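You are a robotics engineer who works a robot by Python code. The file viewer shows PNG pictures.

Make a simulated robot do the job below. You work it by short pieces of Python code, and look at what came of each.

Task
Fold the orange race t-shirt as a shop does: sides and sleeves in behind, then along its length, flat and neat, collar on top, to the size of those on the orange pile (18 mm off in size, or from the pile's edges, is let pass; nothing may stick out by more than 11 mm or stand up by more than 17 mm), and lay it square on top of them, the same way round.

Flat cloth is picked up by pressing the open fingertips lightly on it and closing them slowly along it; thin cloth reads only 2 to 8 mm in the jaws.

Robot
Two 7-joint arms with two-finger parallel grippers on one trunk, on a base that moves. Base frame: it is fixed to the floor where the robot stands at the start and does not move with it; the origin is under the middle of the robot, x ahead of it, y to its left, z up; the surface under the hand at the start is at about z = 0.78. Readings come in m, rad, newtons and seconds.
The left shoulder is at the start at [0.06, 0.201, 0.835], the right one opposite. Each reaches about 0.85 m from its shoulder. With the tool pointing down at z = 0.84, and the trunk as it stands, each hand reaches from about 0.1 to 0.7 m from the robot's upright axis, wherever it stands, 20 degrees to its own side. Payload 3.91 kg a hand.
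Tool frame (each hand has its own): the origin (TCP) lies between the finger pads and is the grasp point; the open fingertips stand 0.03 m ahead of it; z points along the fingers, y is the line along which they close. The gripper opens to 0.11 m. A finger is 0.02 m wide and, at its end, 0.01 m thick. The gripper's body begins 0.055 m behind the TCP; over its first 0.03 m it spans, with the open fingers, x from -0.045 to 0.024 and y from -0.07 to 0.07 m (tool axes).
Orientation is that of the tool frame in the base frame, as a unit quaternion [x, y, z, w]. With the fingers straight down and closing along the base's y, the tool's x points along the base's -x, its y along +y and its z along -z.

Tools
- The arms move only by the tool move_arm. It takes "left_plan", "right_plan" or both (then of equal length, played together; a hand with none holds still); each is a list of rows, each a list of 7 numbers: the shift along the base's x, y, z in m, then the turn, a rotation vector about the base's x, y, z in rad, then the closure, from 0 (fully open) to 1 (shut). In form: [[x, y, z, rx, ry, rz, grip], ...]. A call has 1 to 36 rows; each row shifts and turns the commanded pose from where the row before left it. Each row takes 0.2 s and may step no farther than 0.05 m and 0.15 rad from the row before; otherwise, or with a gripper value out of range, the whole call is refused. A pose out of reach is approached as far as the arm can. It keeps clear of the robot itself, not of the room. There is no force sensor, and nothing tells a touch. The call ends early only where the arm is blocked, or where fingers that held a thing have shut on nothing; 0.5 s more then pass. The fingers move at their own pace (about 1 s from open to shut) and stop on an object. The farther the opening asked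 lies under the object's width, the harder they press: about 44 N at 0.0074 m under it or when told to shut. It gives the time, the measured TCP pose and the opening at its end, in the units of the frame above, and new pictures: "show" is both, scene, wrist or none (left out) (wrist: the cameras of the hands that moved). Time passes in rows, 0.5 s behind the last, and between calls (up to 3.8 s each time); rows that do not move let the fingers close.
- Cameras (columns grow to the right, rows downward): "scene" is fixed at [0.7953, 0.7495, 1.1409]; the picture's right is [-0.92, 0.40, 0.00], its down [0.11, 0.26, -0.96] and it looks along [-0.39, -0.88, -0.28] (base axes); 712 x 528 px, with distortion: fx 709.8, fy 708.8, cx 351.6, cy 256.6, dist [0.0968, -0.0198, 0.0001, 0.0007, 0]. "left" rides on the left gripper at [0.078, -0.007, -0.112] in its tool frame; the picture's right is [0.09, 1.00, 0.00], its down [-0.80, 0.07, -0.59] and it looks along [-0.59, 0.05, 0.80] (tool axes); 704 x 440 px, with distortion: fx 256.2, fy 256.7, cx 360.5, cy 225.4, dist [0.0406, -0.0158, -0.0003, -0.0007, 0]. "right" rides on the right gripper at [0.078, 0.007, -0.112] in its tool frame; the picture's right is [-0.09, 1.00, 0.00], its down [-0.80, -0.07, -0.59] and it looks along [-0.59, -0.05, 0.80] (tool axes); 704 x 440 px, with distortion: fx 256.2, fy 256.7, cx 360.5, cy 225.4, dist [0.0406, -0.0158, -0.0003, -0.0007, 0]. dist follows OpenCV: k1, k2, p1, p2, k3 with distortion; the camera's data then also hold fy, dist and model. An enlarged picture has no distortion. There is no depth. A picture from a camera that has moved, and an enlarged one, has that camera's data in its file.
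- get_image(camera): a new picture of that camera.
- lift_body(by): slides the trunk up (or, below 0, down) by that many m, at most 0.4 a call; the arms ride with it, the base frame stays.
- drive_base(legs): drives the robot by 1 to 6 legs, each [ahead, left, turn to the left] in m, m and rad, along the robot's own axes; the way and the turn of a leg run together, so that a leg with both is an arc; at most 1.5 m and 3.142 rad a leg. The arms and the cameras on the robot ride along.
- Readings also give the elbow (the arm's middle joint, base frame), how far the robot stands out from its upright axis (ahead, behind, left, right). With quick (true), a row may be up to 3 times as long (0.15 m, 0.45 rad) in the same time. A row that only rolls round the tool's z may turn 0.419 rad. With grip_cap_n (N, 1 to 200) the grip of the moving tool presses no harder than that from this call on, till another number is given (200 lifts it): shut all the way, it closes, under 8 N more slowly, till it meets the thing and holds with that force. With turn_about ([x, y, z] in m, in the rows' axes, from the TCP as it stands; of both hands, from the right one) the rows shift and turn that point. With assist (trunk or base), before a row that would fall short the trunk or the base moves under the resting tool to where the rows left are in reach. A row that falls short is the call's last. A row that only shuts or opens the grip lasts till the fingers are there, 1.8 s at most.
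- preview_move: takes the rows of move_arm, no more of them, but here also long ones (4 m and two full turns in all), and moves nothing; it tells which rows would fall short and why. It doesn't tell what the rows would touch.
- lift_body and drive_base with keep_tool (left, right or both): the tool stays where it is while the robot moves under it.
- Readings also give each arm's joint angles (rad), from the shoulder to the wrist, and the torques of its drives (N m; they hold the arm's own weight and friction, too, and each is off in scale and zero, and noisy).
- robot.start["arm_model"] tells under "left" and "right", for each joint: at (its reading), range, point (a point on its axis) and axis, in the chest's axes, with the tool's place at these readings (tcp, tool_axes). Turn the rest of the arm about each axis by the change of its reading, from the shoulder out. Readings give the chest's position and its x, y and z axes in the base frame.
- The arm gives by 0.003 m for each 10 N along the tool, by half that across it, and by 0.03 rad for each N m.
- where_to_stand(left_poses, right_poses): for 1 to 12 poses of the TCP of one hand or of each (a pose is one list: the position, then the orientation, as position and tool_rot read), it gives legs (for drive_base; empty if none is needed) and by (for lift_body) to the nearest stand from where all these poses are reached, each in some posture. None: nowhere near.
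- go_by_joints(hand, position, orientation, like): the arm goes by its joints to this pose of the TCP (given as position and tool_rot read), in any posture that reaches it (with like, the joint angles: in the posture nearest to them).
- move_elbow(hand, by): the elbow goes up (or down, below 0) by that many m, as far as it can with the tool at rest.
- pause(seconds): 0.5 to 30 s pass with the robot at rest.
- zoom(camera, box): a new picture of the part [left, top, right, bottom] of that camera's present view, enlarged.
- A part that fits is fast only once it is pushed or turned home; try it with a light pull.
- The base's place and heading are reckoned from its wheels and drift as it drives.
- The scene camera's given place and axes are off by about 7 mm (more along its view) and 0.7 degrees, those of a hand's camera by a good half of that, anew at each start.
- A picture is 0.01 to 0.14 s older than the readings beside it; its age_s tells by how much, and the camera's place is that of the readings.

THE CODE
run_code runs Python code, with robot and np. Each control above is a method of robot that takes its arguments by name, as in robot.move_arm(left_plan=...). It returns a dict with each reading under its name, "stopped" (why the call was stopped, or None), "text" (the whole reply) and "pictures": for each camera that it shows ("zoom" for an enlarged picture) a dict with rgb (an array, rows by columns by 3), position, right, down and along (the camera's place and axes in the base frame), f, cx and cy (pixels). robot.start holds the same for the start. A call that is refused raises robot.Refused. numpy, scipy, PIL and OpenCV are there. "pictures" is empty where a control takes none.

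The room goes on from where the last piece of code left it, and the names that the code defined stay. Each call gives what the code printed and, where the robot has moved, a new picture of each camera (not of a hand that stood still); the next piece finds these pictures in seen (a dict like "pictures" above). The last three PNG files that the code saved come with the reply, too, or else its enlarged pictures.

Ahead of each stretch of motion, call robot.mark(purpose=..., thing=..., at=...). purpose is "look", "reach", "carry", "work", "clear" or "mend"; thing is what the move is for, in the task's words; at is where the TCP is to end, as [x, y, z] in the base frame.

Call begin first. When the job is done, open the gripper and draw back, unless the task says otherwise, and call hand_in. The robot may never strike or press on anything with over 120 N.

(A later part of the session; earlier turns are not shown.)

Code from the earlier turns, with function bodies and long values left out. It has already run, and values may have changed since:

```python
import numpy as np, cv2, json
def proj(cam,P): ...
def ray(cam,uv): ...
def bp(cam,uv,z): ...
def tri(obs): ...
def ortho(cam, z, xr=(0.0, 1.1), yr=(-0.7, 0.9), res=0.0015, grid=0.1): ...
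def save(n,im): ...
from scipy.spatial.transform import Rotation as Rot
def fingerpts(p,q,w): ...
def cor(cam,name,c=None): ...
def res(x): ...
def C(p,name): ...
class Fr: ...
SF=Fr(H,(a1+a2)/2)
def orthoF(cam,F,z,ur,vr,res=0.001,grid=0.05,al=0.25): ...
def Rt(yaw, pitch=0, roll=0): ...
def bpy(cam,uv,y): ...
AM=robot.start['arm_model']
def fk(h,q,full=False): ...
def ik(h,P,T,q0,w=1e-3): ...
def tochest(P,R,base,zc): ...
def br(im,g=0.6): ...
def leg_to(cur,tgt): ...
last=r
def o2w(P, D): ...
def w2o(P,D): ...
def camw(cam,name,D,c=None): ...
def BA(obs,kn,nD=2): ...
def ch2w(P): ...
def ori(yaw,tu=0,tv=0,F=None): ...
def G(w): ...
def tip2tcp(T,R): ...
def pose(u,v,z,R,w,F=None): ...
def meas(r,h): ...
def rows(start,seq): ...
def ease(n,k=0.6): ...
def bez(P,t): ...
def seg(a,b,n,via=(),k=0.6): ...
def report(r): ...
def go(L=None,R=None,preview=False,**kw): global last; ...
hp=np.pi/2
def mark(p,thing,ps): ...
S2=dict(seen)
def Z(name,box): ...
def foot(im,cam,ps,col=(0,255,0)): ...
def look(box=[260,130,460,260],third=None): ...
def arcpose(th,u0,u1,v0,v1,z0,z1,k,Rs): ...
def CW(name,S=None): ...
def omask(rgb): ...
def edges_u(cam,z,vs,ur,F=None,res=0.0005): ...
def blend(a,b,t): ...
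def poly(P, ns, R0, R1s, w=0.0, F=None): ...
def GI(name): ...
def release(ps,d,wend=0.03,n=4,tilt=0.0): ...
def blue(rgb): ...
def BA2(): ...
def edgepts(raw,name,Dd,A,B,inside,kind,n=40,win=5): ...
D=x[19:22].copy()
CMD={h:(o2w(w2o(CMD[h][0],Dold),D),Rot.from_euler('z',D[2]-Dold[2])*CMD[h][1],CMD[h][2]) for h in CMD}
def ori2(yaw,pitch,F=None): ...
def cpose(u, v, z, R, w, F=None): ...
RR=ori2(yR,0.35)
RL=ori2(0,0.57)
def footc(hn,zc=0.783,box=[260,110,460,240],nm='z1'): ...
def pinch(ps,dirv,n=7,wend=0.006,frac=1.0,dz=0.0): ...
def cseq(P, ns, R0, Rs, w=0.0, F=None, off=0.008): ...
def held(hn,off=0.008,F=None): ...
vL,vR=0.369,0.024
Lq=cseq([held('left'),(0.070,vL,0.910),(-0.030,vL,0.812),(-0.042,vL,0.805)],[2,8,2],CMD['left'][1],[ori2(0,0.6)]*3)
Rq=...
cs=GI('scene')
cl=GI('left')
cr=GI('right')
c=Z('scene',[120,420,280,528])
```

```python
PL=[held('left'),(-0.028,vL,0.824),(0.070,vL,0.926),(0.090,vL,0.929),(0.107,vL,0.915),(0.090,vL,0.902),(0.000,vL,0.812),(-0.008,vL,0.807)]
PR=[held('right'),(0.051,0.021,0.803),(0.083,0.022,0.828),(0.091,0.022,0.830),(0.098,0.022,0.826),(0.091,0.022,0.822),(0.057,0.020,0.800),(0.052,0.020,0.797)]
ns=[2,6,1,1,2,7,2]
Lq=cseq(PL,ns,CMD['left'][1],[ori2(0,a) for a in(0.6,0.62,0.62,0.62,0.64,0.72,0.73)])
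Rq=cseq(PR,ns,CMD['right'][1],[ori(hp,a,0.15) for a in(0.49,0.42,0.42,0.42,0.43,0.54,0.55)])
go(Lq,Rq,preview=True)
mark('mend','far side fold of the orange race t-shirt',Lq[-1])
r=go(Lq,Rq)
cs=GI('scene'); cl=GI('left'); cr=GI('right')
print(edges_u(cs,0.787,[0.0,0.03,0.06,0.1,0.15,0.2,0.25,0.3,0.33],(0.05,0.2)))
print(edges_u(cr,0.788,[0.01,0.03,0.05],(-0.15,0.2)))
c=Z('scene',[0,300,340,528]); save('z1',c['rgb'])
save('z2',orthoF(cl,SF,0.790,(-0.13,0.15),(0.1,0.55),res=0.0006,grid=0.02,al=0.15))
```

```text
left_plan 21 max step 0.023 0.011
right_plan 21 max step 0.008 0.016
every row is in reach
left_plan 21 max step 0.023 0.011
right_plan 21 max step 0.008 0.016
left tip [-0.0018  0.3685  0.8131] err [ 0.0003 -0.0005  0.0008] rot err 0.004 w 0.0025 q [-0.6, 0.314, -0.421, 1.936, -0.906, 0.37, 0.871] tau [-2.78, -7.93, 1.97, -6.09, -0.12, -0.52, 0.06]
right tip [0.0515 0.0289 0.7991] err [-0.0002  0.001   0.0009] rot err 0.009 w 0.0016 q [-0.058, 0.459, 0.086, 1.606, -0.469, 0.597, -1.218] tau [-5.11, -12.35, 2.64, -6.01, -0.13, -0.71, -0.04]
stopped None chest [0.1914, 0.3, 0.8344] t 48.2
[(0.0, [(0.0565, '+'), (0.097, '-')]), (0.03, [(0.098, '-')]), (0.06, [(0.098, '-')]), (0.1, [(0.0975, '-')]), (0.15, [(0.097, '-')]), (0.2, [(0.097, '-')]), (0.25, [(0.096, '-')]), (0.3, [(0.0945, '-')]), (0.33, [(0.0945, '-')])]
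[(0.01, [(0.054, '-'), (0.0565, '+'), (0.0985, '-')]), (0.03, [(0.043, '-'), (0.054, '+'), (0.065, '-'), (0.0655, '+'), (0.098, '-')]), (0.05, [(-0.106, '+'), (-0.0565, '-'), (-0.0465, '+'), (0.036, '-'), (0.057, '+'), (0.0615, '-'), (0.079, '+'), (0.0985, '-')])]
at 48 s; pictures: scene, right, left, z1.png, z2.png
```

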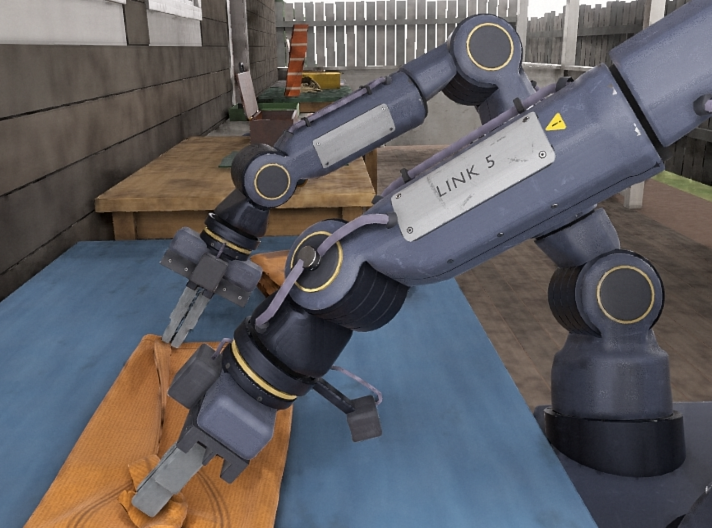

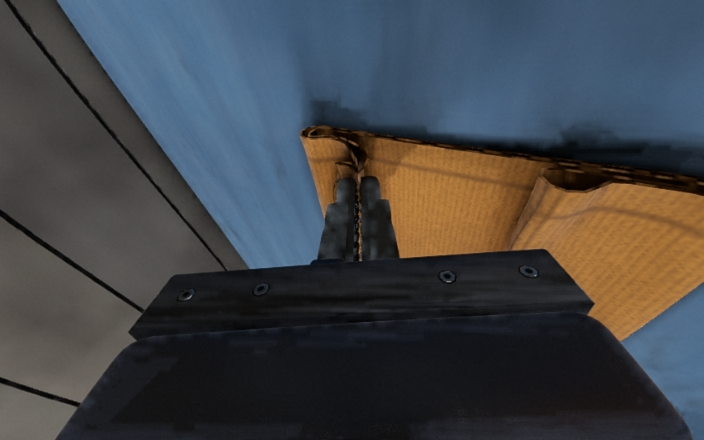

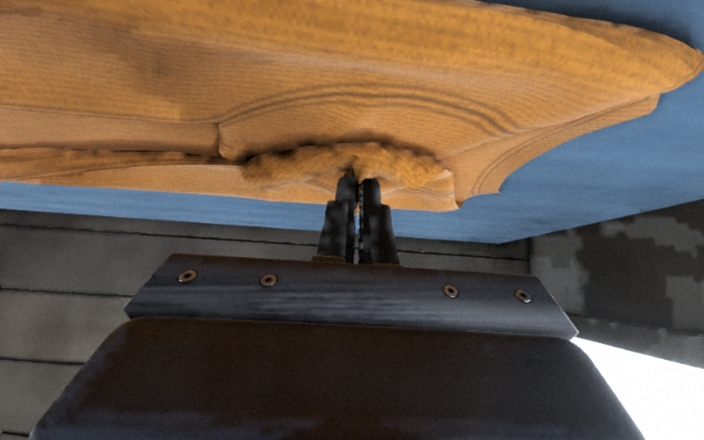

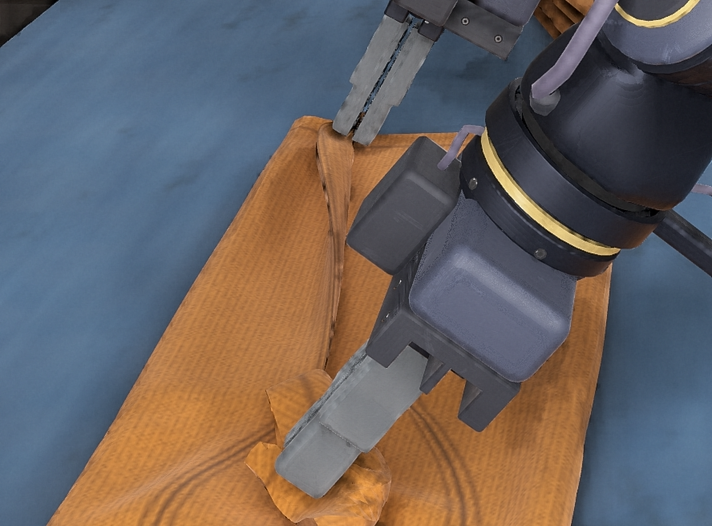

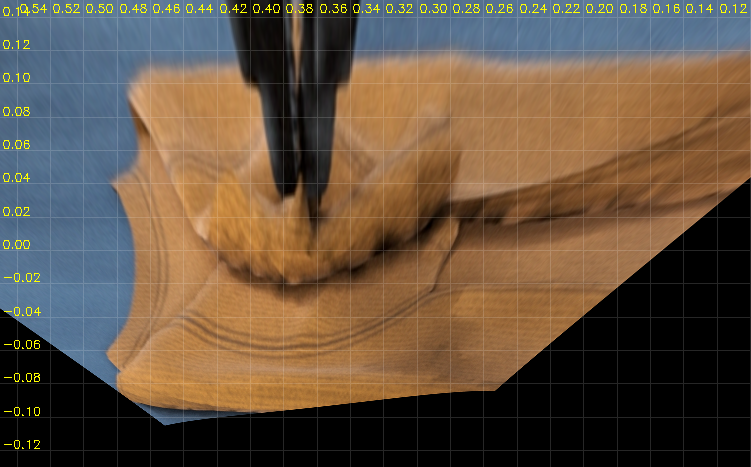

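```python
Lq=cseq([held('left'),(-0.021,vL,0.806)],[3],CMD['left'][1],[CMD['left'][1]])
Rq=cseq([held('right'),(0.033,0.019,0.796)],[3],CMD['right'][1],[CMD['right'][1]])
mark('work','fold the far side and sleeve of the orange race t-shirt',Lq[-1])
r=go(Lq,Rq)
print(edges_u(GI('scene'),0.787,[0.0,0.03,0.06,0.1,0.15,0.2,0.25,0.3,0.33],(0.06,0.2)))
def release(ps,d,wend=0.03,n=4,tilt=0.0,frac=1.0):
    T,R,w=ps; out=[]
    for i in range(1,n+2):
        ww=0.004+(wend-0.004)*min(1,i/n); t=np.clip((i-0.3)/n,0,1); hw=(wend-0.004)/2*t*frac
        out.append((T+np.asarray(d)*hw*np.cos(tilt)+np.array([0,0,hw*np.sin(tilt)]),R,ww))
    return out
Lq=release(CMD['left'],-SF.u,0.04,tilt=0.5,frac=0.5); Rq=release(CMD['right'],-SF.u,0.032,tilt=0.55)
Le=pose(-0.075,vL,0.90,ori2(0,0.2),0.04); Re=pose(-0.03,0.02,0.87,ori(hp,0.15,0.0),0.032)
Lq+=seg(Lq[-1],Le,6,via=[SF.w(-0.065,vL,0.835)]); Rq+=seg(Rq[-1],Re,6,via=[SF.w(-0.012,0.025,0.82)])
mark('clear','far side of the orange race t-shirt',Le)
r=go(Lq,Rq)
cs=GI('scene'); cl=GI('left'); cr=GI('right')
print(edges_u(cs,0.787,[0.0,0.03,0.06,0.1,0.15,0.2,0.25,0.3,0.33],(-0.15,0.2)))
c=Z('scene',[0,300,340,528]); save('z1',c['rgb'])
save('z2',orthoF(cl,SF,0.790,(-0.15,0.15),(0.0,0.55),res=0.0006,grid=0.02,al=0.15))
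```

```text
left_plan 3 max step 0.004 0.000
right_plan 3 max step 0.006 0.000
left tip [-0.015   0.3687  0.8124] err [ 0.0001 -0.0003  0.0011] rot err 0.003 w 0.0025 q [-0.637, 0.283, -0.443, 1.979, -0.948, 0.372, 0.916] tau [-2.55, -7.15, 2.05, -5.76, -0.14, -0.44, 0.09]
right tip [0.0323 0.0278 0.7973] err [-0.0003  0.0009  0.0002] rot err 0.007 w 0.0016 q [-0.063, 0.408, 0.077, 1.688, -0.482, 0.562, -1.199] tau [-4.09, -11.27, 2.96, -6.3, 0.0, -0.55, -0.11]
stopped None chest [0.1914, 0.3, 0.8344] t 49.3
[(0.0, [(0.0855, '-')]), (0.03, [(0.0855, '-')]), (0.06, [(0.0865, '-')]), (0.1, [(0.0885, '-')]), (0.15, [(0.0885, '-')]), (0.2, [(0.088, '-')]), (0.25, [(0.087, '-')]), (0.3, [(0.087, '-')]), (0.33, [(0.087, '-')])]
left_plan 11 max step 0.022 0.112
right_plan 11 max step 0.018 0.090
left tip [-0.0753  0.3687  0.9009] err [-0.0003 -0.0003  0.0009] rot err 0.006 w 0.0396 q [-0.539, 0.269, -0.241, 1.497, -0.34, 1.306, 0.353] tau [-3.28, -7.41, 2.06, -6.15, -0.15, -0.36, 0.12]
right tip [-0.0309  0.021   0.8707] err [-0.0009  0.001   0.0007] rot err 0.006 w 0.0323 q [-0.182, 0.41, 0.105, 1.367, -0.426, 1.333, -1.222] tau [-4.84, -11.14, 2.66, -6.01, -0.12, -0.28, -0.02]
stopped None chest [0.1914, 0.3001, 0.8344] t 52.2
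[(0.0, [(-0.1045, '+'), (-0.0545, '-'), (0.0215, '+'), (0.088, '-')]), (0.03, [(-0.1055, '+'), (-0.054, '-'), (-0.0165, '+'), (0.088, '-')]), (0.06, [(-0.1055, '+'), (-0.0555, '-'), (-0.018, '+'), (0.089, '-')]), (0.1, [(-0.1055, '+'), (-0.0565, '-'), (-0.0225, '+'), (0.0885, '-')]), (0.15, [(-0.105, '+'), (-0.0565, '-'), (-0.0255, '+'), (0.089, '-')]), (0.2, [(-0.105, '+'), (0.0885, '-')]), (0.25, [(-0.1045, '+'), (0.087, '-')]), (0.3, [(-0.102, '+'), (0.087, '-')]), (0.33, [(-0.1005, '+'), (0.087, '-')])]
at 52 s; pictures: scene, right, left, z1.png, z2.png
```

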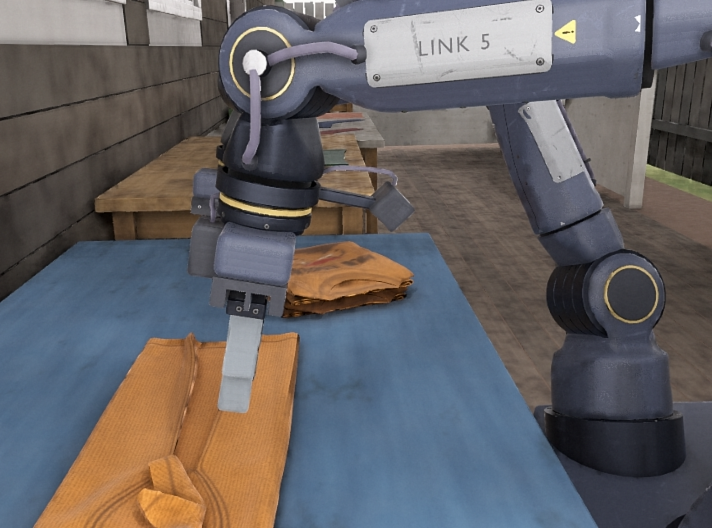

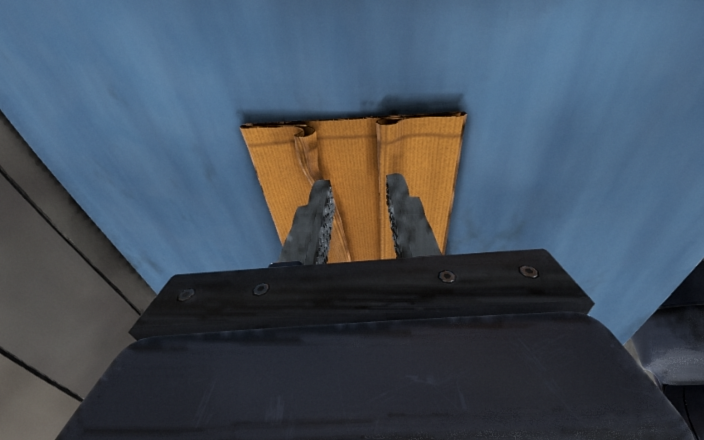

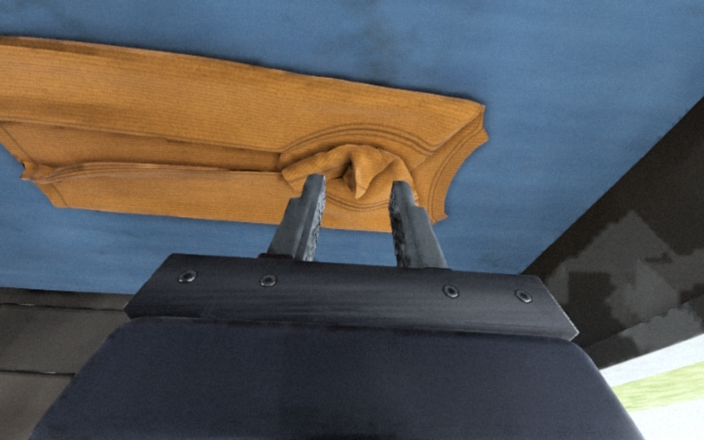

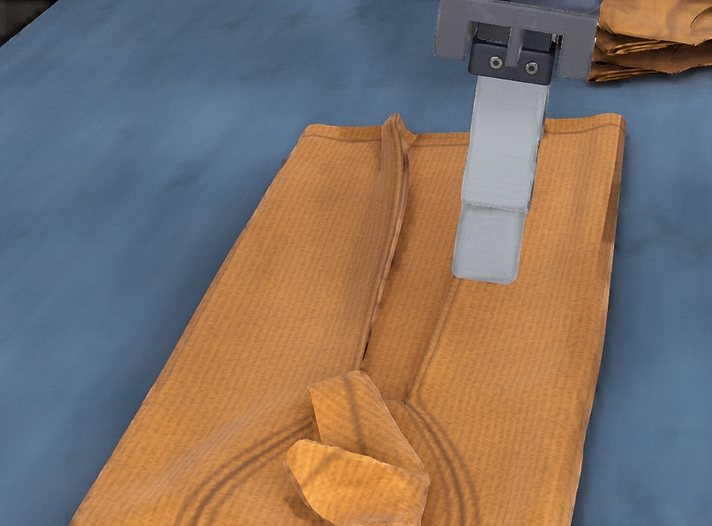

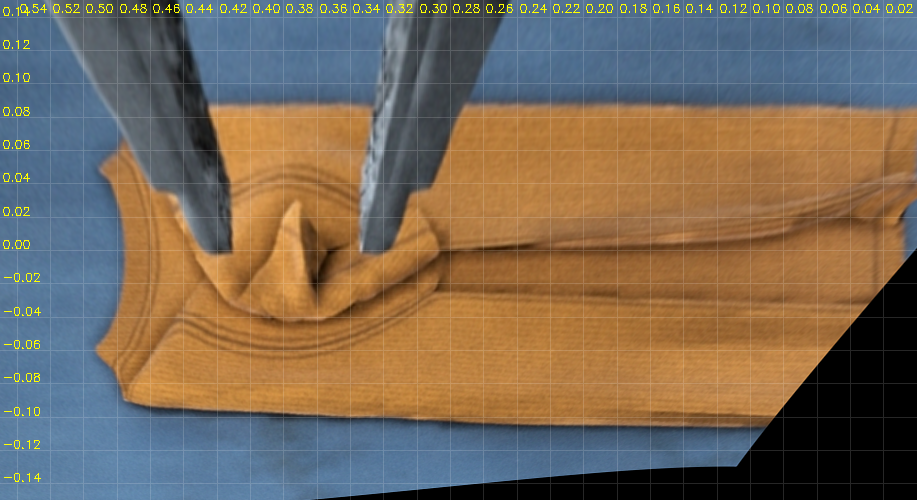

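```python
S8=dict(seen)
e1=Z('left',[270,110,430,220]); save('z1',e1['rgb'])
e2=Z('scene',[110,440,230,528]); save('z2',e2['rgb'])
e3=Z('right',[230,90,480,230]); save('z3',e3['rgb'])
```

```text
at 52 s; pictures: z1.png, z2.png, z3.png
```

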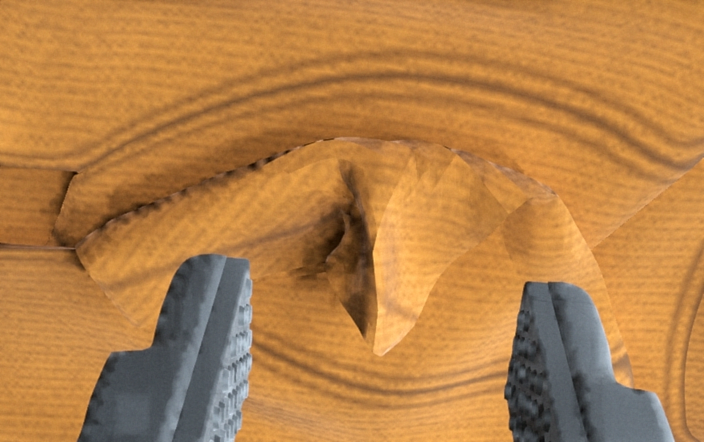

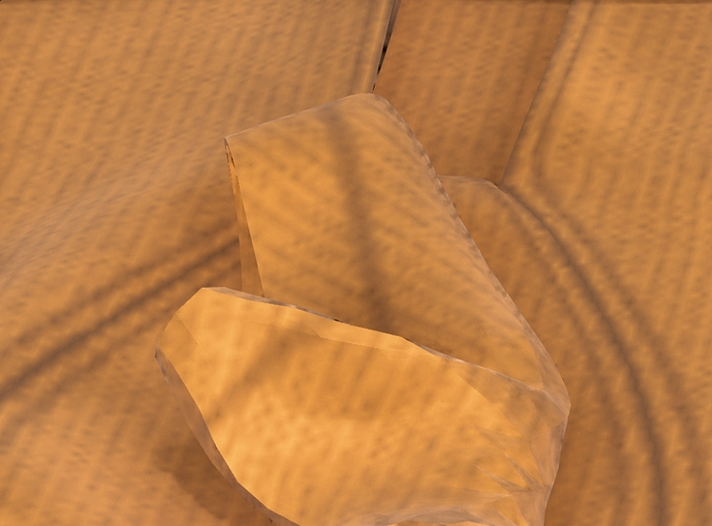

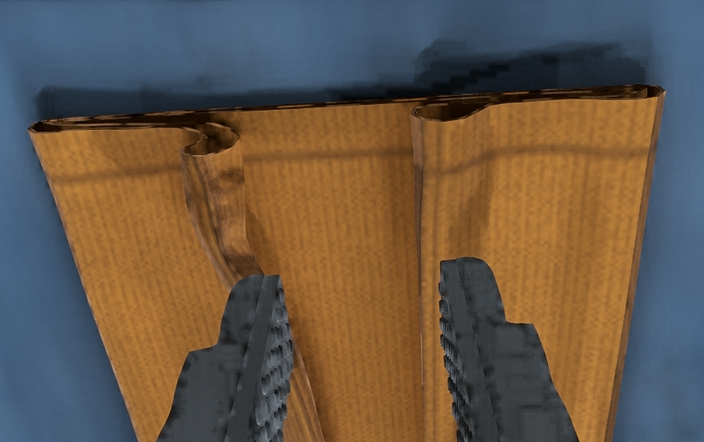

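```python
for nm_,a,b in(('tip',(381,354),(156,350)),('tip2',(374,335),(203,288)),('armpit',(77,248),(374,94)),('near armpit',(78,171),(503,186)),('sleeve in',(135,322),(226,138)),('curl',(335,140),(568,405))):
    p,e=tri([(e1,a),(e2,b)]); print(nm_,SF.l(p),e)
c=Z('scene',[130,315,230,390]); save('z1',c['rgb']); e4=c
print(SF.l(bp(e3,[(30,130),(663,93),(183,150),(240,140),(413,110)],0.787)))
```

```text
tip [0.0031 0.3722 0.8185] [array([ 0.8, -2.8]), array([-4.5, -4. ])]
tip2 [-0.0044  0.3693  0.8234] [array([-1.8,  6.3]), array([9.9, 8.4])]
armpit [-0.0083  0.2911  0.8029] [array([-1.3,  5.3]), array([7.4, 6.3])]
near armpit [-0.0242  0.2908  0.7883] [array([ 0.6, -2.5]), array([-3.6, -2.7])]
sleeve in [0.0106 0.3052 0.8063] [array([ 0. , -0.1]), array([-0.1, -0.1])]
curl [-0.0448  0.3566  0.7971] [array([ 0.5, -2. ]), array([-3.1, -1.9])]
[[ 0.0862  0.0008  0.787 ]
 [-0.1066  0.0005  0.787 ]
 [ 0.0365  0.0095  0.787 ]
 [ 0.0172  0.0073  0.787 ]
 [-0.037   0.0013  0.787 ]]
at 52 s; pictures: z1.png
```

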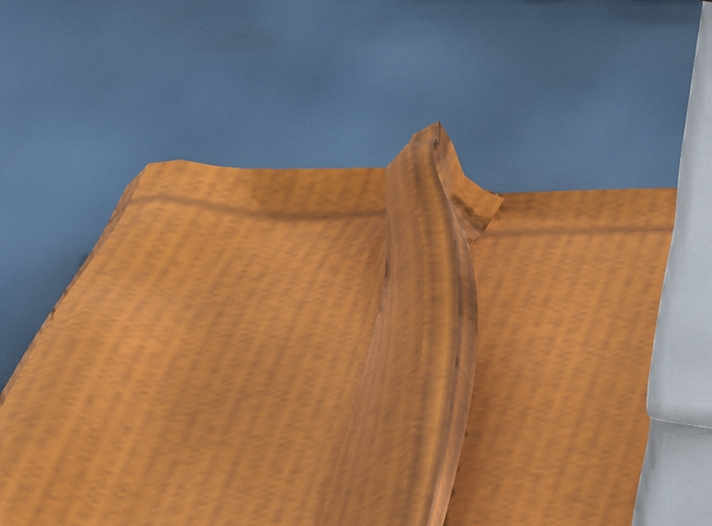

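```python
La=pose(0.042,0.355,0.802,ori2(0,0.0),0.03); Ra=pose(0.070,0.02,0.7925,ori(hp),0.028)
Lq=seg(CMD['left'],La,8,via=[SF.w(0.045,0.357,0.88)]); Rq=seg(CMD['right'],Ra,8,via=[SF.w(0.07,0.02,0.86)])
Lb=pose(-0.085,0.357,0.800,ori2(0,0.0),0.03); Rb=pose(0.0,0.02,0.7915,ori(hp),0.028)
Lq+=seg(La,Lb,10,k=0.3); Rq+=seg(Ra,Rb,10,k=0.3)
Lc=pose(-0.10,0.33,0.88,ori2(0,0.1),0.035); Rc=pose(-0.03,0.02,0.855,ori(np.radians(70)),0.035)
Lq+=seg(Lb,Lc,4,via=[SF.w(-0.11,0.357,0.815)]); Rq+=seg(Rb,Rc,4,via=[SF.w(-0.005,0.02,0.82)])
go(Lq,Rq,preview=True)
mark('mend','smooth the curled sleeve tip and hem corner of the orange race t-shirt',Lb)
r=go(Lq,Rq)
cs=GI('scene'); cl=GI('left'); cr=GI('right')
print(edges_u(cs,0.787,[0.0,0.03,0.06,0.1,0.15,0.2,0.25,0.3,0.33],(-0.15,0.2)))
c=Z('scene',[0,300,340,528]); save('z1',c['rgb'])
save('z2',orthoF(cl,SF,0.790,(-0.15,0.15),(0.0,0.55),res=0.0006,grid=0.02,al=0.15))
```

```text
left_plan 22 max step 0.031 0.032
right_plan 22 max step 0.023 0.107
every row is in reach
left_plan 22 max step 0.031 0.032
right_plan 22 max step 0.023 0.107
left tip [-0.1004  0.329   0.8811] err [-0.0004 -0.001   0.0011] rot err 0.006 w 0.0345 q [-0.578, 0.318, -0.202, 1.527, -0.305, 1.354, 0.443] tau [-3.22, -8.6, 2.2, -5.93, -0.08, -0.11, 0.08]
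right tip [-0.0308  0.0206  0.8555] err [-0.0008  0.0006  0.0005] rot err 0.008 w 0.0333 q [-0.202, 0.51, 0.038, 1.255, -0.358, 1.463, -0.929] tau [-4.93, -11.63, 2.41, -6.41, 0.0, 0.1, -0.08]
stopped None chest [0.1915, 0.3, 0.8344] t 57.0
[(0.0, [(-0.1045, '+'), (-0.0945, '-'), (-0.059, '+'), (-0.0325, '-'), (0.0025, '+'), (0.0865, '-')]), (0.03, [(-0.1055, '+'), (-0.0945, '-'), (-0.061, '+'), (0.0855, '-')]), (0.06, [(-0.1055, '+'), (-0.0955, '-'), (-0.063, '+'), (0.0865, '-')]), (0.1, [(-0.1055, '+'), (-0.0965, '-'), (-0.0665, '+'), (0.088, '-')]), (0.15, [(-0.105, '+'), (-0.097, '-'), (-0.0695, '+'), (0.0885, '-')]), (0.2, [(-0.105, '+'), (0.088, '-')]), (0.25, [(-0.1045, '+'), (0.087, '-')]), (0.3, [(-0.102, '+'), (0.0865, '-')]), (0.33, [(-0.101, '+'), (0.087, '-')])]
at 57 s; pictures: scene, right, left, z1.png, z2.png
```

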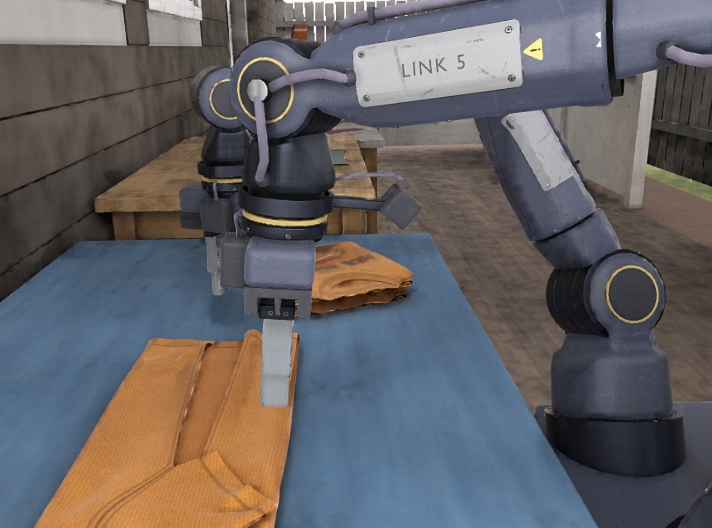

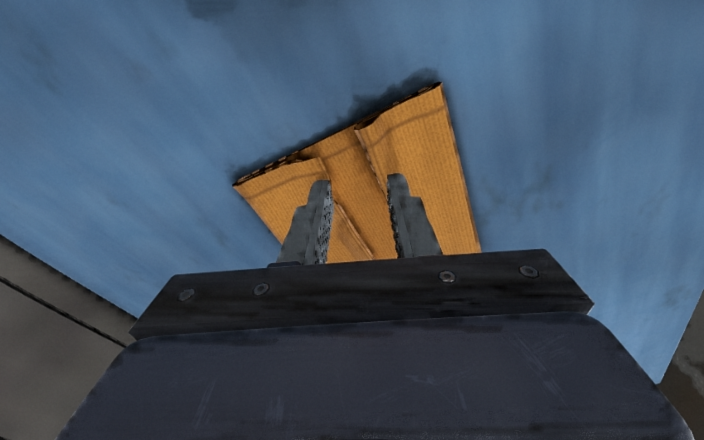

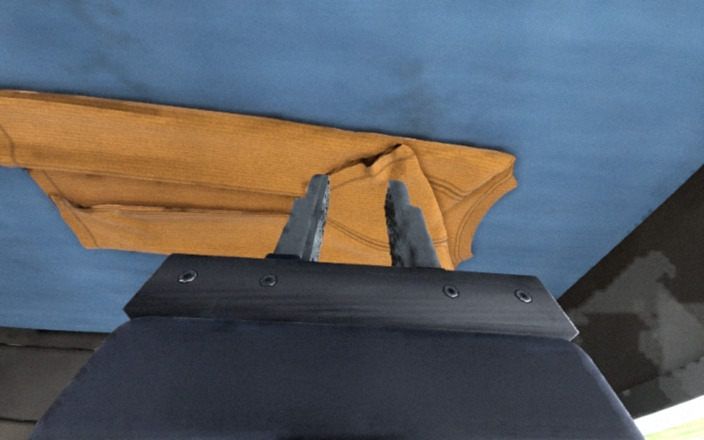

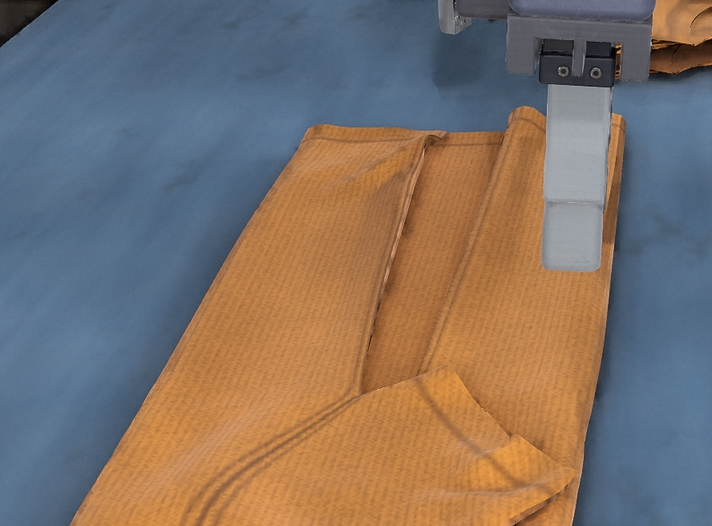

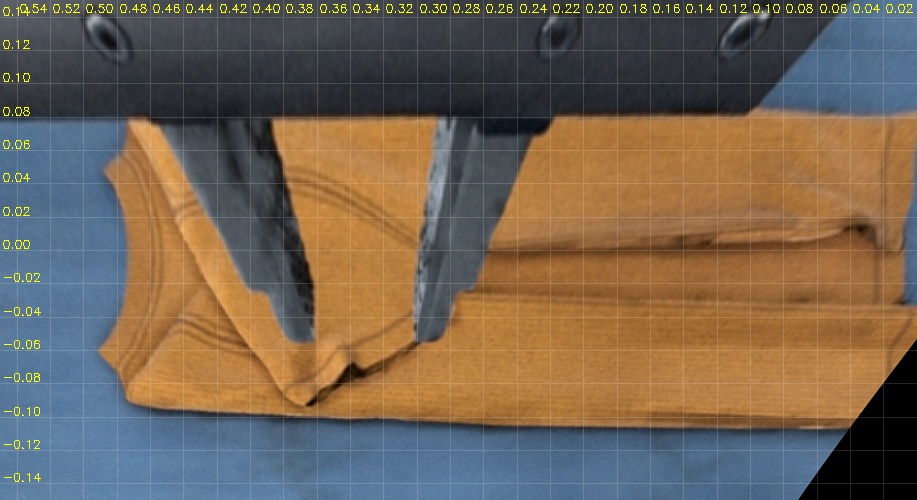

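```python
S9=dict(seen)
def ori3(yaw,pitch,roll,F=None):
    # roll: about the frame's u axis, >0 fingers point to +v
    F=F or SF
    return Rot.from_rotvec(F.u*roll)*Rot.from_rotvec(-F.v*pitch)*Rt(F.a+yaw)
print(SF.l(ori3(0,0.3,0.2).apply([0,0,1])+np.r_[SF.o,0]))
import io,contextlib
def pv(L,R):
    a={}
    if L: a['left_plan']=rows(CMD['left'],L)
    if R: a['right_plan']=rows(CMD['right'],R)
    try: t=robot.preview_move(**a)['text']
    except Exception as e: t=str(e)
    return t
for pl,pr,rl,rr in((0.35,0.6,-0.7,-0.1),(0.35,0.6,-0.7,-0.4),(0.35,0.6,-0.5,-0.4),(0.35,0.7,-0.6,-0.5),(0.35,0.5,-0.7,-0.3)):
    L=[pose(-0.03,0.25,0.88,ori3(0,0.2,0),0.04),cpose(0.066,0.012,0.80,ori3(0,pl,0.1),0.04),cpose(0.066,0.012,0.78,ori3(0,pl,0.1),0.04),cpose(0.066,0.13,0.90,ori3(0,pl,0.0),0),cpose(0.069,0.24,0.99,ori3(0,pl+0.15,-0.2),0),cpose(0.07,0.34,0.90,ori3(0,pl,(rl-0.2)/2),0),cpose(0.072,0.44,0.81,ori3(0,pl,rl),0)]
    R=[pose(-0.08,0.0,0.85,ori3(0.3,0.3,0),0.04),cpose(-0.09,0.012,0.80,ori3(0,pr,0.1),0.04),cpose(-0.09,0.012,0.78,ori3(0,pr,0.1),0.04),cpose(-0.09,0.13,0.90,ori3(0,pr,0.0),0),cpose(-0.087,0.24,0.99,ori3(0,pr,0),0),cpose(-0.086,0.34,0.90,ori3(0,pr,rr/2),0),cpose(-0.084,0.44,0.81,ori3(0,pr,rr),0)]
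    print((pl,pr,rl,rr),pv(L,R))
```

```text
[ 0.2955  0.1898 -0.9363]
(0.35, 0.6, -0.7, -0.1) left hand would fall short: row 2, 3 (row 2: joint 4 at its end (1 is at the shoulder); short by 0.024 m and 0.017 rad; another posture of the arm reaches the last pose; with assist the robot looks for a place from which the rows are in reach)
(0.35, 0.6, -0.7, -0.4) left hand would fall short: row 2, 3 (row 2: joint 4 at its end (1 is at the shoulder); short by 0.024 m and 0.017 rad; another posture of the arm reaches the last pose; with assist the robot looks for a place from which the rows are in reach)
(0.35, 0.6, -0.5, -0.4) left hand would fall short: row 2, 3 (row 2: joint 4 at its end (1 is at the shoulder); short by 0.024 m and 0.017 rad; another posture of the arm reaches the last pose; with assist the robot looks for a place from which the rows are in reach)
(0.35, 0.7, -0.6, -0.5) left hand would fall short: row 2, 3 (row 2: joint 4 at its end (1 is at the shoulder); short by 0.024 m and 0.017 rad; another posture of the arm reaches the last pose; with assist the robot looks for a place from which the rows are in reach)
(0.35, 0.5, -0.7, -0.3) left hand would fall short: row 2, 3 (row 2: joint 4 at its end (1 is at the shoulder); short by 0.024 m and 0.017 rad; another posture of the arm reaches the last pose; with assist the robot looks for a place from which the rows are in reach)
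at 57 s; pictures: scene
```

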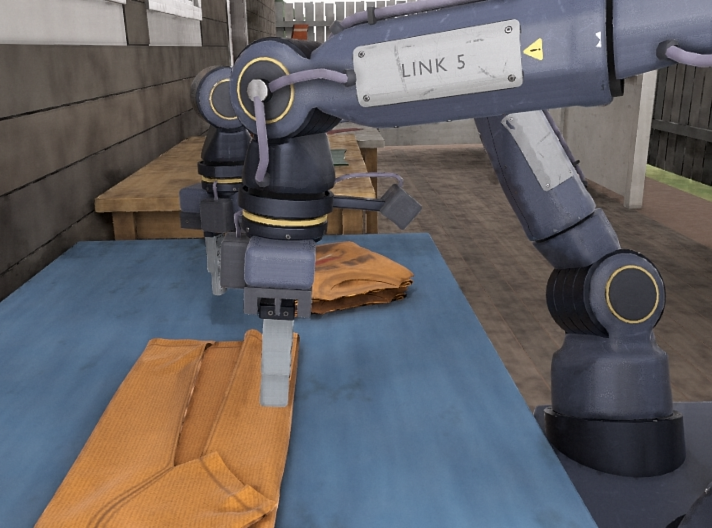

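```python
for sep in (0.0,0.08,0.11,0.13,0.15,0.17):
    print(sep,pv([pose(-0.1,0.2+sep/2,0.86,ori3(-hp,0,0),0.03)],[pose(-0.1,0.2-sep/2,0.86,ori3(hp,0,0),0.03)]))
# own model: points with radii
def body(h,q,base,zc):
    P,T,J=fk(h,q,True); pts=[]
    def cap(a,b,r,n,tag): 
        for t in np.linspace(0,1,n): pts.append((*(a*(1-t)+b*t),r,tag))
    cap(J[1],J[3],0.052,8,0); cap(J[3],J[3],0.068,1,1); cap(J[3],J[5]+(J[3]-J[5])*0.15,0.045,10,2); cap(J[5],J[5],0.052,1,3)
    cap(J[5],P-T[:,2]*0.11,0.042,4,4)
    for zz in(-0.075,-0.10): cap(P+T@[0,-0.05,zz],P+T@[0,0.05,zz],0.028,5,5)
    cap(P+T@[-0.035,0,-0.075],P+T@[-0.035,0,-0.105],0.02,2,5)
    cap(P+T@[0.085,0,-0.12],P+T@[0.05,0,-0.14],0.024,2,6)
    cap(P+T@[0,0,0.02],P+T@[0,0,-0.05],0.02,3,7)
    A=np.array(pts); A[:,:3]=Rot.from_euler('z',base[2]).apply(A[:,:3])+[base[0],base[1],zc]; return A
def clear(qL,qR,base,zc):
    A=body('left',qL,base,zc);B=body('right',qR,base,zc)
    d=np.linalg.norm(A[:,None,:3]-B[None,:,:3],axis=2)-A[:,None,3]-B[None,:,3]; i,j=np.unravel_index(d.argmin(),d.shape)
    return d.min(),int(A[i,4]),int(B[j,4])
def getbase(): return [*o2w([*last['chest position'][:2],0],D)[:2],np.arctan2(last['chest axes'][0][1],last['chest axes'][0][0])+D[2]]
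def sim(L,R,base=None,zc=None,q0=None,sub=3,show=True,start=None):
    base=base or getbase(); zc=zc or last['chest position'][2]
    q=q0 or {h:np.array(last[h+'_joint angles']) for h in('left','right')}; q=dict(q); prev=dict(start or CMD); worst=9
    for i,(a,b) in enumerate(zip(L,R)):
        mn=(9,); es={}
        for k in range(sub):
            for h,ps in(('left',a),('right',b)):
                s_=seg(prev[h],ps,sub,k=0)[k]; P,T=tochest(tip2tcp(s_[0],s_[1]),s_[1],base,zc); q[h],e=ik(h,P,T,q[h]); es[h]=max(es.get(h,0),e)
            mn=min(mn,clear(q['left'],q['right'],base,zc))
        prev={'left':a,'right':b}; worst=min(worst,mn[0])
        if show: print(i+1,'clr %.3f %d-%d'%mn,'err %.3f %.3f'%(es['left'],es['right']),np.round(q['left'],2),np.round(q['right'],2))
    return q,worst
print(SF.l([*getbase()[:2],0]),getbase()[2]-SF.a)
pl,pr,rl,rr=0.55,0.6,-0.7,-0.2
L=[pose(-0.03,0.25,0.88,ori3(0,0.2,0),0.04),cpose(0.066,0.012,0.80,ori3(0,pl,0.1),0.04),cpose(0.066,0.012,0.78,ori3(0,pl,0.1),0.04),cpose(0.066,0.13,0.90,ori3(0,pl,0.0),0),cpose(0.069,0.24,0.99,ori3(0,pl,-0.2),0),cpose(0.07,0.34,0.90,ori3(0,0.4,(rl-0.2)/2),0),cpose(0.072,0.44,0.81,ori3(0,0.3,rl),0)]
R=[pose(-0.08,0.0,0.85,ori3(0.3,0.3,0),0.04),cpose(-0.09,0.012,0.80,ori3(0,pr,0.1),0.04),cpose(-0.09,0.012,0.78,ori3(0,pr,0.1),0.04),cpose(-0.09,0.13,0.90,ori3(0,pr,0.0),0),cpose(-0.087,0.24,0.99,ori3(0,pr,0),0),cpose(-0.086,0.34,0.90,ori3(0,pr,rr/2),0),cpose(-0.084,0.44,0.81,ori3(0,pr,rr),0)]
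print(pv(L,R)); sim(L,R);
```

```text
0.0 left hand would fall short: row 1 (row 1: the arm would meet the other arm; short by 0.034 m and 0.401 rad; another posture of the arm reaches the last pose; with assist the robot looks for a place from which the rows are in reach)
right hand would fall short: row 1 (row 1: the arm would meet the other arm; short by 0.044 m and 0.087 rad; another posture of the arm reaches the last pose; with assist the robot looks for a place from which the rows are in reach)
0.08 every row is in reach
0.11 every row is in reach
0.13 every row is in reach
0.15 every row is in reach
0.17 every row is in reach
[-0.5518  0.2004  0.    ] 0.003240184747740904
every row is in reach
1 clr 0.117 5-5 err 0.000 0.000 [-0.63  0.56 -0.18  1.28 -0.31  1.3   0.52] [-0.31  0.18 -0.09  1.74 -0.45  1.03  0.07]
2 clr -0.001 6-5 err 0.000 0.000 [-0.85  1.3  -0.25  0.51 -0.47  1.24  0.79] [-0.33  0.08 -0.17  2.1  -0.68  0.47  0.63]
3 clr -0.001 6-5 err 0.000 0.000 [-0.85  1.31 -0.26  0.57 -0.47  1.19  0.82] [-0.33  0.12 -0.19  2.14 -0.74  0.4   0.7 ]
4 clr -0.003 2-3 err 0.000 0.000 [-0.76  0.88 -0.23  0.88 -0.44  1.15  0.67] [-0.65  0.2   0.    1.79 -0.76  0.97  0.94]
5 clr -0.001 6-5 err 0.000 0.000 [-0.56  0.62 -0.15  0.9  -0.28  1.19  0.46] [-0.83  0.43  0.08  1.32 -0.73  1.31  0.97]
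6 clr 0.006 2-3 err 0.000 0.000 [-0.14  0.54 -0.03  1.13  0.07  1.07  0.11] [-0.95  0.74  0.06  1.24 -0.82  1.28  1.16]
7 clr -0.011 2-3 err 0.000 0.000 [ 0.28  0.69  0.09  1.07  0.36  1.17 -0.27] [-1.04  1.14  0.04  0.91 -0.84  1.35  1.2 ]
at 57 s; pictures: scene
```

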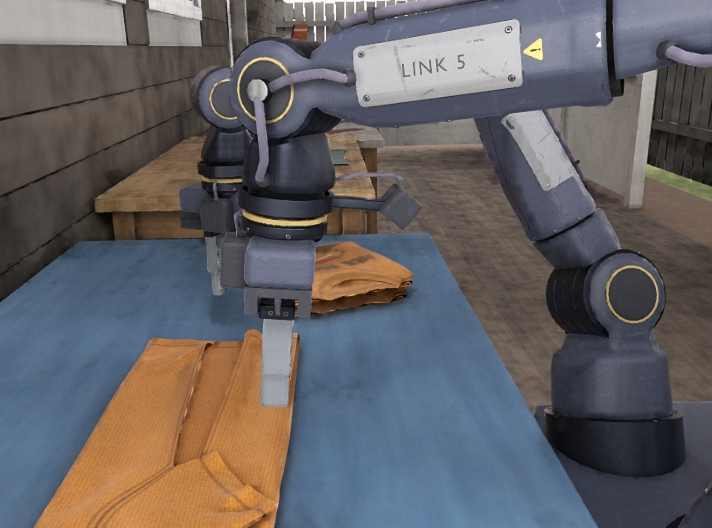

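```python
def overlay(S,qL,qR,nm):
    c=camw(S['scene'],'scene',D); im=cv2.resize(S['scene']['rgb'],None,fx=1.5,fy=1.5)
    for hn,q,col in(('left',qL,(0,255,0)),('right',qR,(255,0,0))):
        A=body(hn,np.array(q),getbase(),0.8344)
        for a in A:
            p=proj(c,a[:3]); d=(a[:3]-c['position'])@c['along']
            if not np.isnan(p).any(): cv2.circle(im,tuple(int(k) for k in p*1.5),int(a[3]/d*c['f']*1.5),col,1)
    save(nm,im)
overlay(S2,[-0.215, -0.021, 0.168, 2.14, -0.349, 1.182, -1.033],[-0.164, 0.201, 0.096, 1.876, -0.386, 1.189, -1.14],'z1')
overlay(S9,last['left_joint angles'],last['right_joint angles'],'z2')
```

```text
at 57 s; pictures: z1.png, z2.png
```

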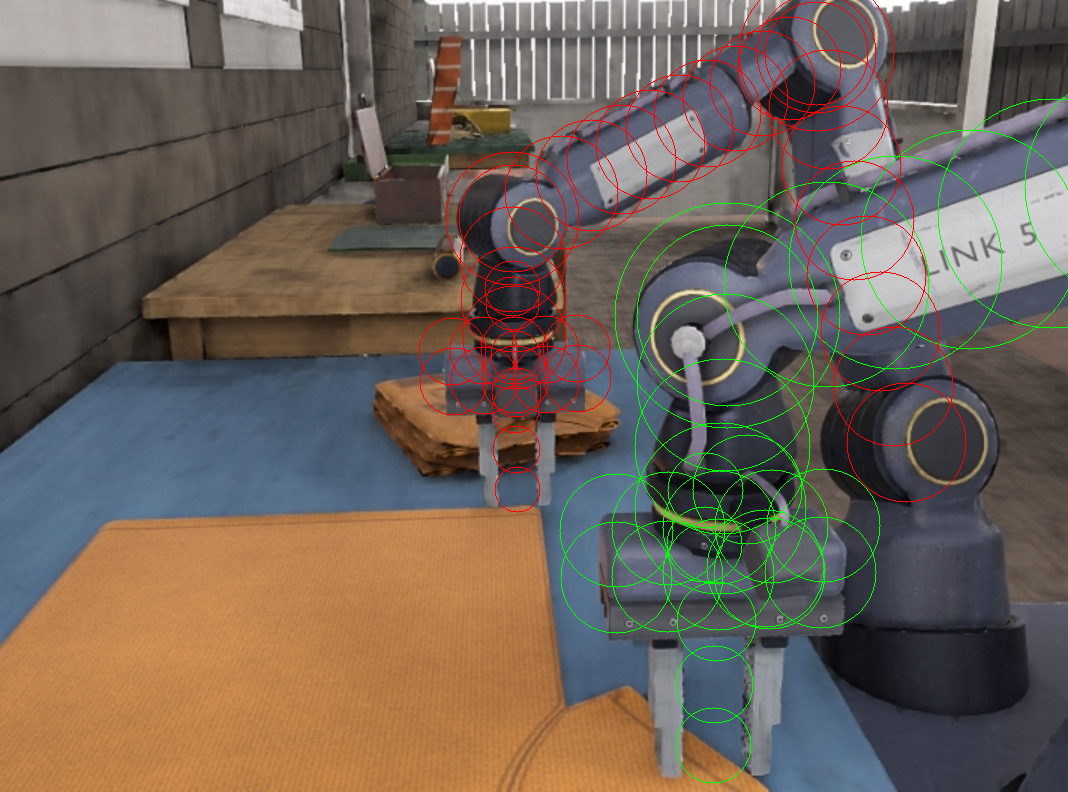

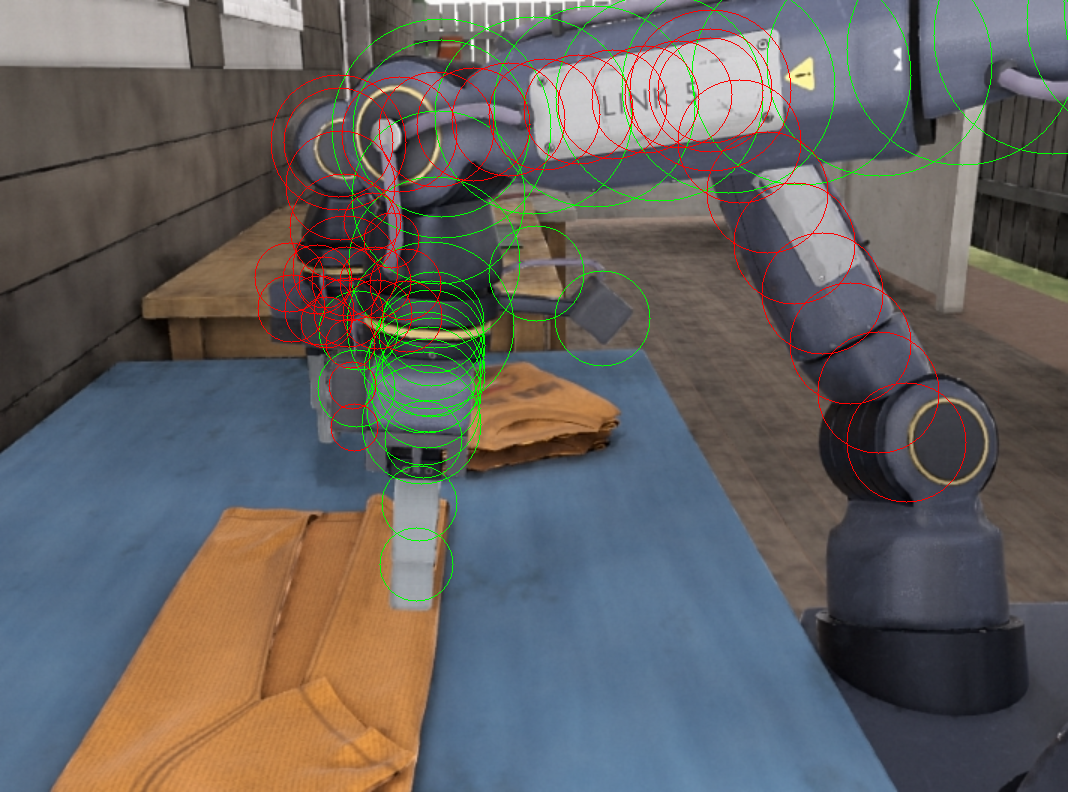

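```python
import itertools,time
def ikn(h,P,T,q0,it=30):
    # fast damped IK; spare freedom keeps joint 3 near 0 as the real arm does
    m=AM[h]; ax=np.array(m['axis']); ax/=np.linalg.norm(ax,axis=1,keepdims=True); pt=np.array(m['point']); at=np.array(m['at']); rg=np.array(m['range']); q=np.array(q0,float)
    tcp=np.array(m['tcp']); TA=np.array(m['tool_axes']).T
    for _ in range(it):
        Rs=Rot.from_rotvec(ax*(q-at)[:,None]).as_matrix(); R=np.eye(3); t=np.zeros(3); A=[];Pp=[]
        for i in range(7):
            A.append(R@ax[i]); Pp.append(R@pt[i]+t); t=R@(pt[i]-Rs[i]@pt[i])+t; R=R@Rs[i]
        p=R@tcp+t; A=np.array(A); J=np.vstack([np.cross(A,p-np.array(Pp)).T,0.3*A.T])
        e=np.r_[P-p,0.3*Rot.from_matrix(T@(R@TA).T).as_rotvec()]
        if np.linalg.norm(e)<2e-5: break
        dq=J.T@np.linalg.solve(J@J.T+1e-4*np.eye(6),e); s=np.abs(dq).max()
        q=np.clip(q+dq*min(1,0.3/s),rg[:,0]+0.01,rg[:,1]-0.01); q[3]=max(q[3],0.15)
    return q,np.linalg.norm(e)
ik=lambda h,P,T,q0: ikn(h,P,T,q0)
def chk(a,b,qs,base=None,zc=0.8344):
    base=base or getbase(); o={}
    for hn,ps in(('left',a),('right',b)):
        P,T=tochest(tip2tcp(ps[0],ps[1]),ps[1],base,zc); o[hn]=ikn(hn,P,T,qs[hn],60)
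    return clear(o['left'][0],o['right'][0],base,zc),o
q1={'left':[-0.85,1.3,-0.25,0.55,-0.47,1.2,0.8],'right':[-0.2,0.1,0.0,2.1,-0.6,0.5,0.5]}
print('K1')
for yl,pl,pr,yr in itertools.product((0,-0.3),(0.45,0.55),(0.6,0.75),(0,0.3)):
    c,o=chk(cpose(0.068,0.012,0.78,ori2(yl,pl),0.04),cpose(-0.092,0.012,0.78,ori2(yr,pr),0.04),q1)
    print(yl,pl,pr,yr,'%.3f %d-%d'%c,'e %.3f %.3f'%(o['left'][1],o['right'][1]),'q4L %.2f q6R %.2f'%(o['left'][0][3],o['right'][0][5]))
q3={'left':[0.28,0.69,0.09,1.07,0.36,1.17,-0.27],'right':[-1.04,1.14,0.04,0.91,-0.84,1.35,1.2]}
print('K3')
for pl,rl,pr,rr in itertools.product((0.0,0.3),(-0.6,-0.75),(0.5,0.7),(0.1,-0.1)):
    c,o=chk(cpose(0.072,0.44,0.81,ori3(0,pl,rl),0.0),cpose(-0.086,0.44,0.81,ori3(0,pr,rr),0.0),q3)
    print(pl,rl,pr,rr,'%.3f %d-%d'%c,'e %.3f %.3f'%(o['left'][1],o['right'][1]),'q4 %.2f %.2f'%(o['left'][0][3],o['right'][0][3]))
q4={'left':[-0.5,0.1,0,2.0,-0.5,0.6,0.6],'right':[-0.6,1.0,0.05,0.6,-0.4,1.7,-2.3]}
print('K4')
for pl,pr,ro in itertools.product((0.3,0.5,0.7),(0.0,0.15,0.3),(0.2,)):
    c,o=chk(cpose(-0.088,0.265,0.78,ori3(0,pl,ro),0.04),pose(0.068,0.265,0.782,ori3(np.pi,pr,ro),0.04),q4)
    print(pl,pr,ro,'%.3f %d-%d'%c,'e %.3f %.3f'%(o['left'][1],o['right'][1]),np.round(o['left'][0],2),np.round(o['right'][0],2))
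```

```text
K1
0 0.45 0.6 0 0.006 6-5 e 0.000 0.000 q4L 0.50 q6R 0.50
0 0.45 0.6 0.3 0.006 6-5 e 0.000 0.000 q4L 0.50 q6R 0.39
0 0.45 0.75 0 0.022 6-5 e 0.000 0.000 q4L 0.50 q6R 0.39
0 0.45 0.75 0.3 0.021 6-5 e 0.000 0.000 q4L 0.50 q6R 0.16
0 0.55 0.6 0 0.002 6-5 e 0.000 0.000 q4L 0.69 q6R 0.50
0 0.55 0.6 0.3 0.002 6-5 e 0.000 0.000 q4L 0.69 q6R 0.39
0 0.55 0.75 0 0.015 6-5 e 0.000 0.000 q4L 0.69 q6R 0.39
0 0.55 0.75 0.3 0.015 6-5 e 0.000 0.000 q4L 0.69 q6R 0.16
-0.3 0.45 0.6 0 0.024 6-5 e 0.000 0.000 q4L 0.64 q6R 0.50
-0.3 0.45 0.6 0.3 0.028 6-5 e 0.000 0.000 q4L 0.64 q6R 0.39
-0.3 0.45 0.75 0 0.038 6-5 e 0.000 0.000 q4L 0.64 q6R 0.39
-0.3 0.45 0.75 0.3 0.043 6-5 e 0.000 0.000 q4L 0.64 q6R 0.16
-0.3 0.55 0.6 0 0.023 6-5 e 0.000 0.000 q4L 0.83 q6R 0.50
-0.3 0.55 0.6 0.3 0.026 6-5 e 0.000 0.000 q4L 0.83 q6R 0.39
-0.3 0.55 0.75 0 0.034 6-5 e 0.000 0.000 q4L 0.83 q6R 0.39
-0.3 0.55 0.75 0.3 0.039 6-5 e 0.000 0.000 q4L 0.83 q6R 0.16
K3
0.0 -0.6 0.5 0.1 -0.000 1-3 e 0.000 0.000 q4 0.74 1.13
0.0 -0.6 0.5 -0.1 -0.035 1-3 e 0.000 0.000 q4 0.74 0.92
0.0 -0.6 0.7 0.1 -0.010 1-3 e 0.000 0.000 q4 0.74 1.27
0.0 -0.6 0.7 -0.1 -0.044 1-3 e 0.000 0.000 q4 0.74 1.10
0.0 -0.75 0.5 0.1 0.003 1-3 e 0.000 0.000 q4 0.54 1.13
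0.0 -0.75 0.5 -0.1 -0.034 1-3 e 0.000 0.000 q4 0.54 0.92
0.0 -0.75 0.7 0.1 -0.008 1-3 e 0.000 0.000 q4 0.54 1.27
0.0 -0.75 0.7 -0.1 -0.045 1-3 e 0.000 0.000 q4 0.54 1.10
0.3 -0.6 0.5 0.1 0.033 2-3 e 0.000 0.000 q4 1.08 1.13
0.3 -0.6 0.5 -0.1 -0.007 2-3 e 0.000 0.000 q4 1.08 0.92
0.3 -0.6 0.7 0.1 0.029 1-3 e 0.000 0.000 q4 1.08 1.27
0.3 -0.6 0.7 -0.1 0.003 1-3 e 0.000 0.000 q4 1.08 1.10
0.3 -0.75 0.5 0.1 0.043 6-5 e 0.000 0.000 q4 1.07 1.13
0.3 -0.75 0.5 -0.1 0.009 2-3 e 0.000 0.000 q4 1.07 0.92
0.3 -0.75 0.7 0.1 0.036 1-3 e 0.000 0.000 q4 1.07 1.27
0.3 -0.75 0.7 -0.1 0.006 1-3 e 0.000 0.000 q4 1.07 1.10
K4
0.3 0.0 0.2 0.009 3-2 e 0.000 0.000 [-0.61  0.53 -0.03  1.72 -0.71  1.05  0.91] [-0.4   1.18  0.18  0.53 -0.3   1.52 -2.64]
0.3 0.15 0.2 0.006 3-2 e 0.000 0.000 [-0.61  0.53 -0.03  1.72 -0.71  1.05  0.91] [-0.41  1.03  0.15  0.82 -0.35  1.25 -2.56]
0.3 0.3 0.2 -0.007 3-2 e 0.000 0.000 [-0.61  0.53 -0.03  1.72 -0.71  1.05  0.91] [-0.44  0.93  0.11  1.04 -0.43  1.01 -2.46]
0.5 0.0 0.2 0.033 3-2 e 0.000 0.000 [-0.68  0.47 -0.06  1.89 -0.94  0.89  1.14] [-0.4   1.18  0.18  0.53 -0.3   1.52 -2.64]
0.5 0.15 0.2 0.037 3-2 e 0.000 0.000 [-0.68  0.47 -0.06  1.89 -0.94  0.89  1.14] [-0.41  1.03  0.15  0.82 -0.35  1.25 -2.56]
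0.5 0.3 0.2 0.027 3-2 e 0.000 0.000 [-0.68  0.47 -0.06  1.89 -0.94  0.89  1.14] [-0.44  0.93  0.11  1.04 -0.43  1.01 -2.46]
0.7 0.0 0.2 0.046 3-1 e 0.000 0.000 [-0.77  0.44 -0.12  2.05 -1.26  0.79  1.47] [-0.4   1.18  0.18  0.53 -0.3   1.52 -2.64]
0.7 0.15 0.2 0.071 3-2 e 0.000 0.000 [-0.77  0.44 -0.12  2.05 -1.26  0.79  1.47] [-0.41  1.03  0.15  0.82 -0.35  1.25 -2.56]
0.7 0.3 0.2 0.064 3-2 e 0.000 0.000 [-0.77  0.44 -0.12  2.05 -1.26  0.79  1.47] [-0.44  0.93  0.11  1.04 -0.43  1.01 -2.46]
at 57 s; pictures: none, as the robot has not moved
```

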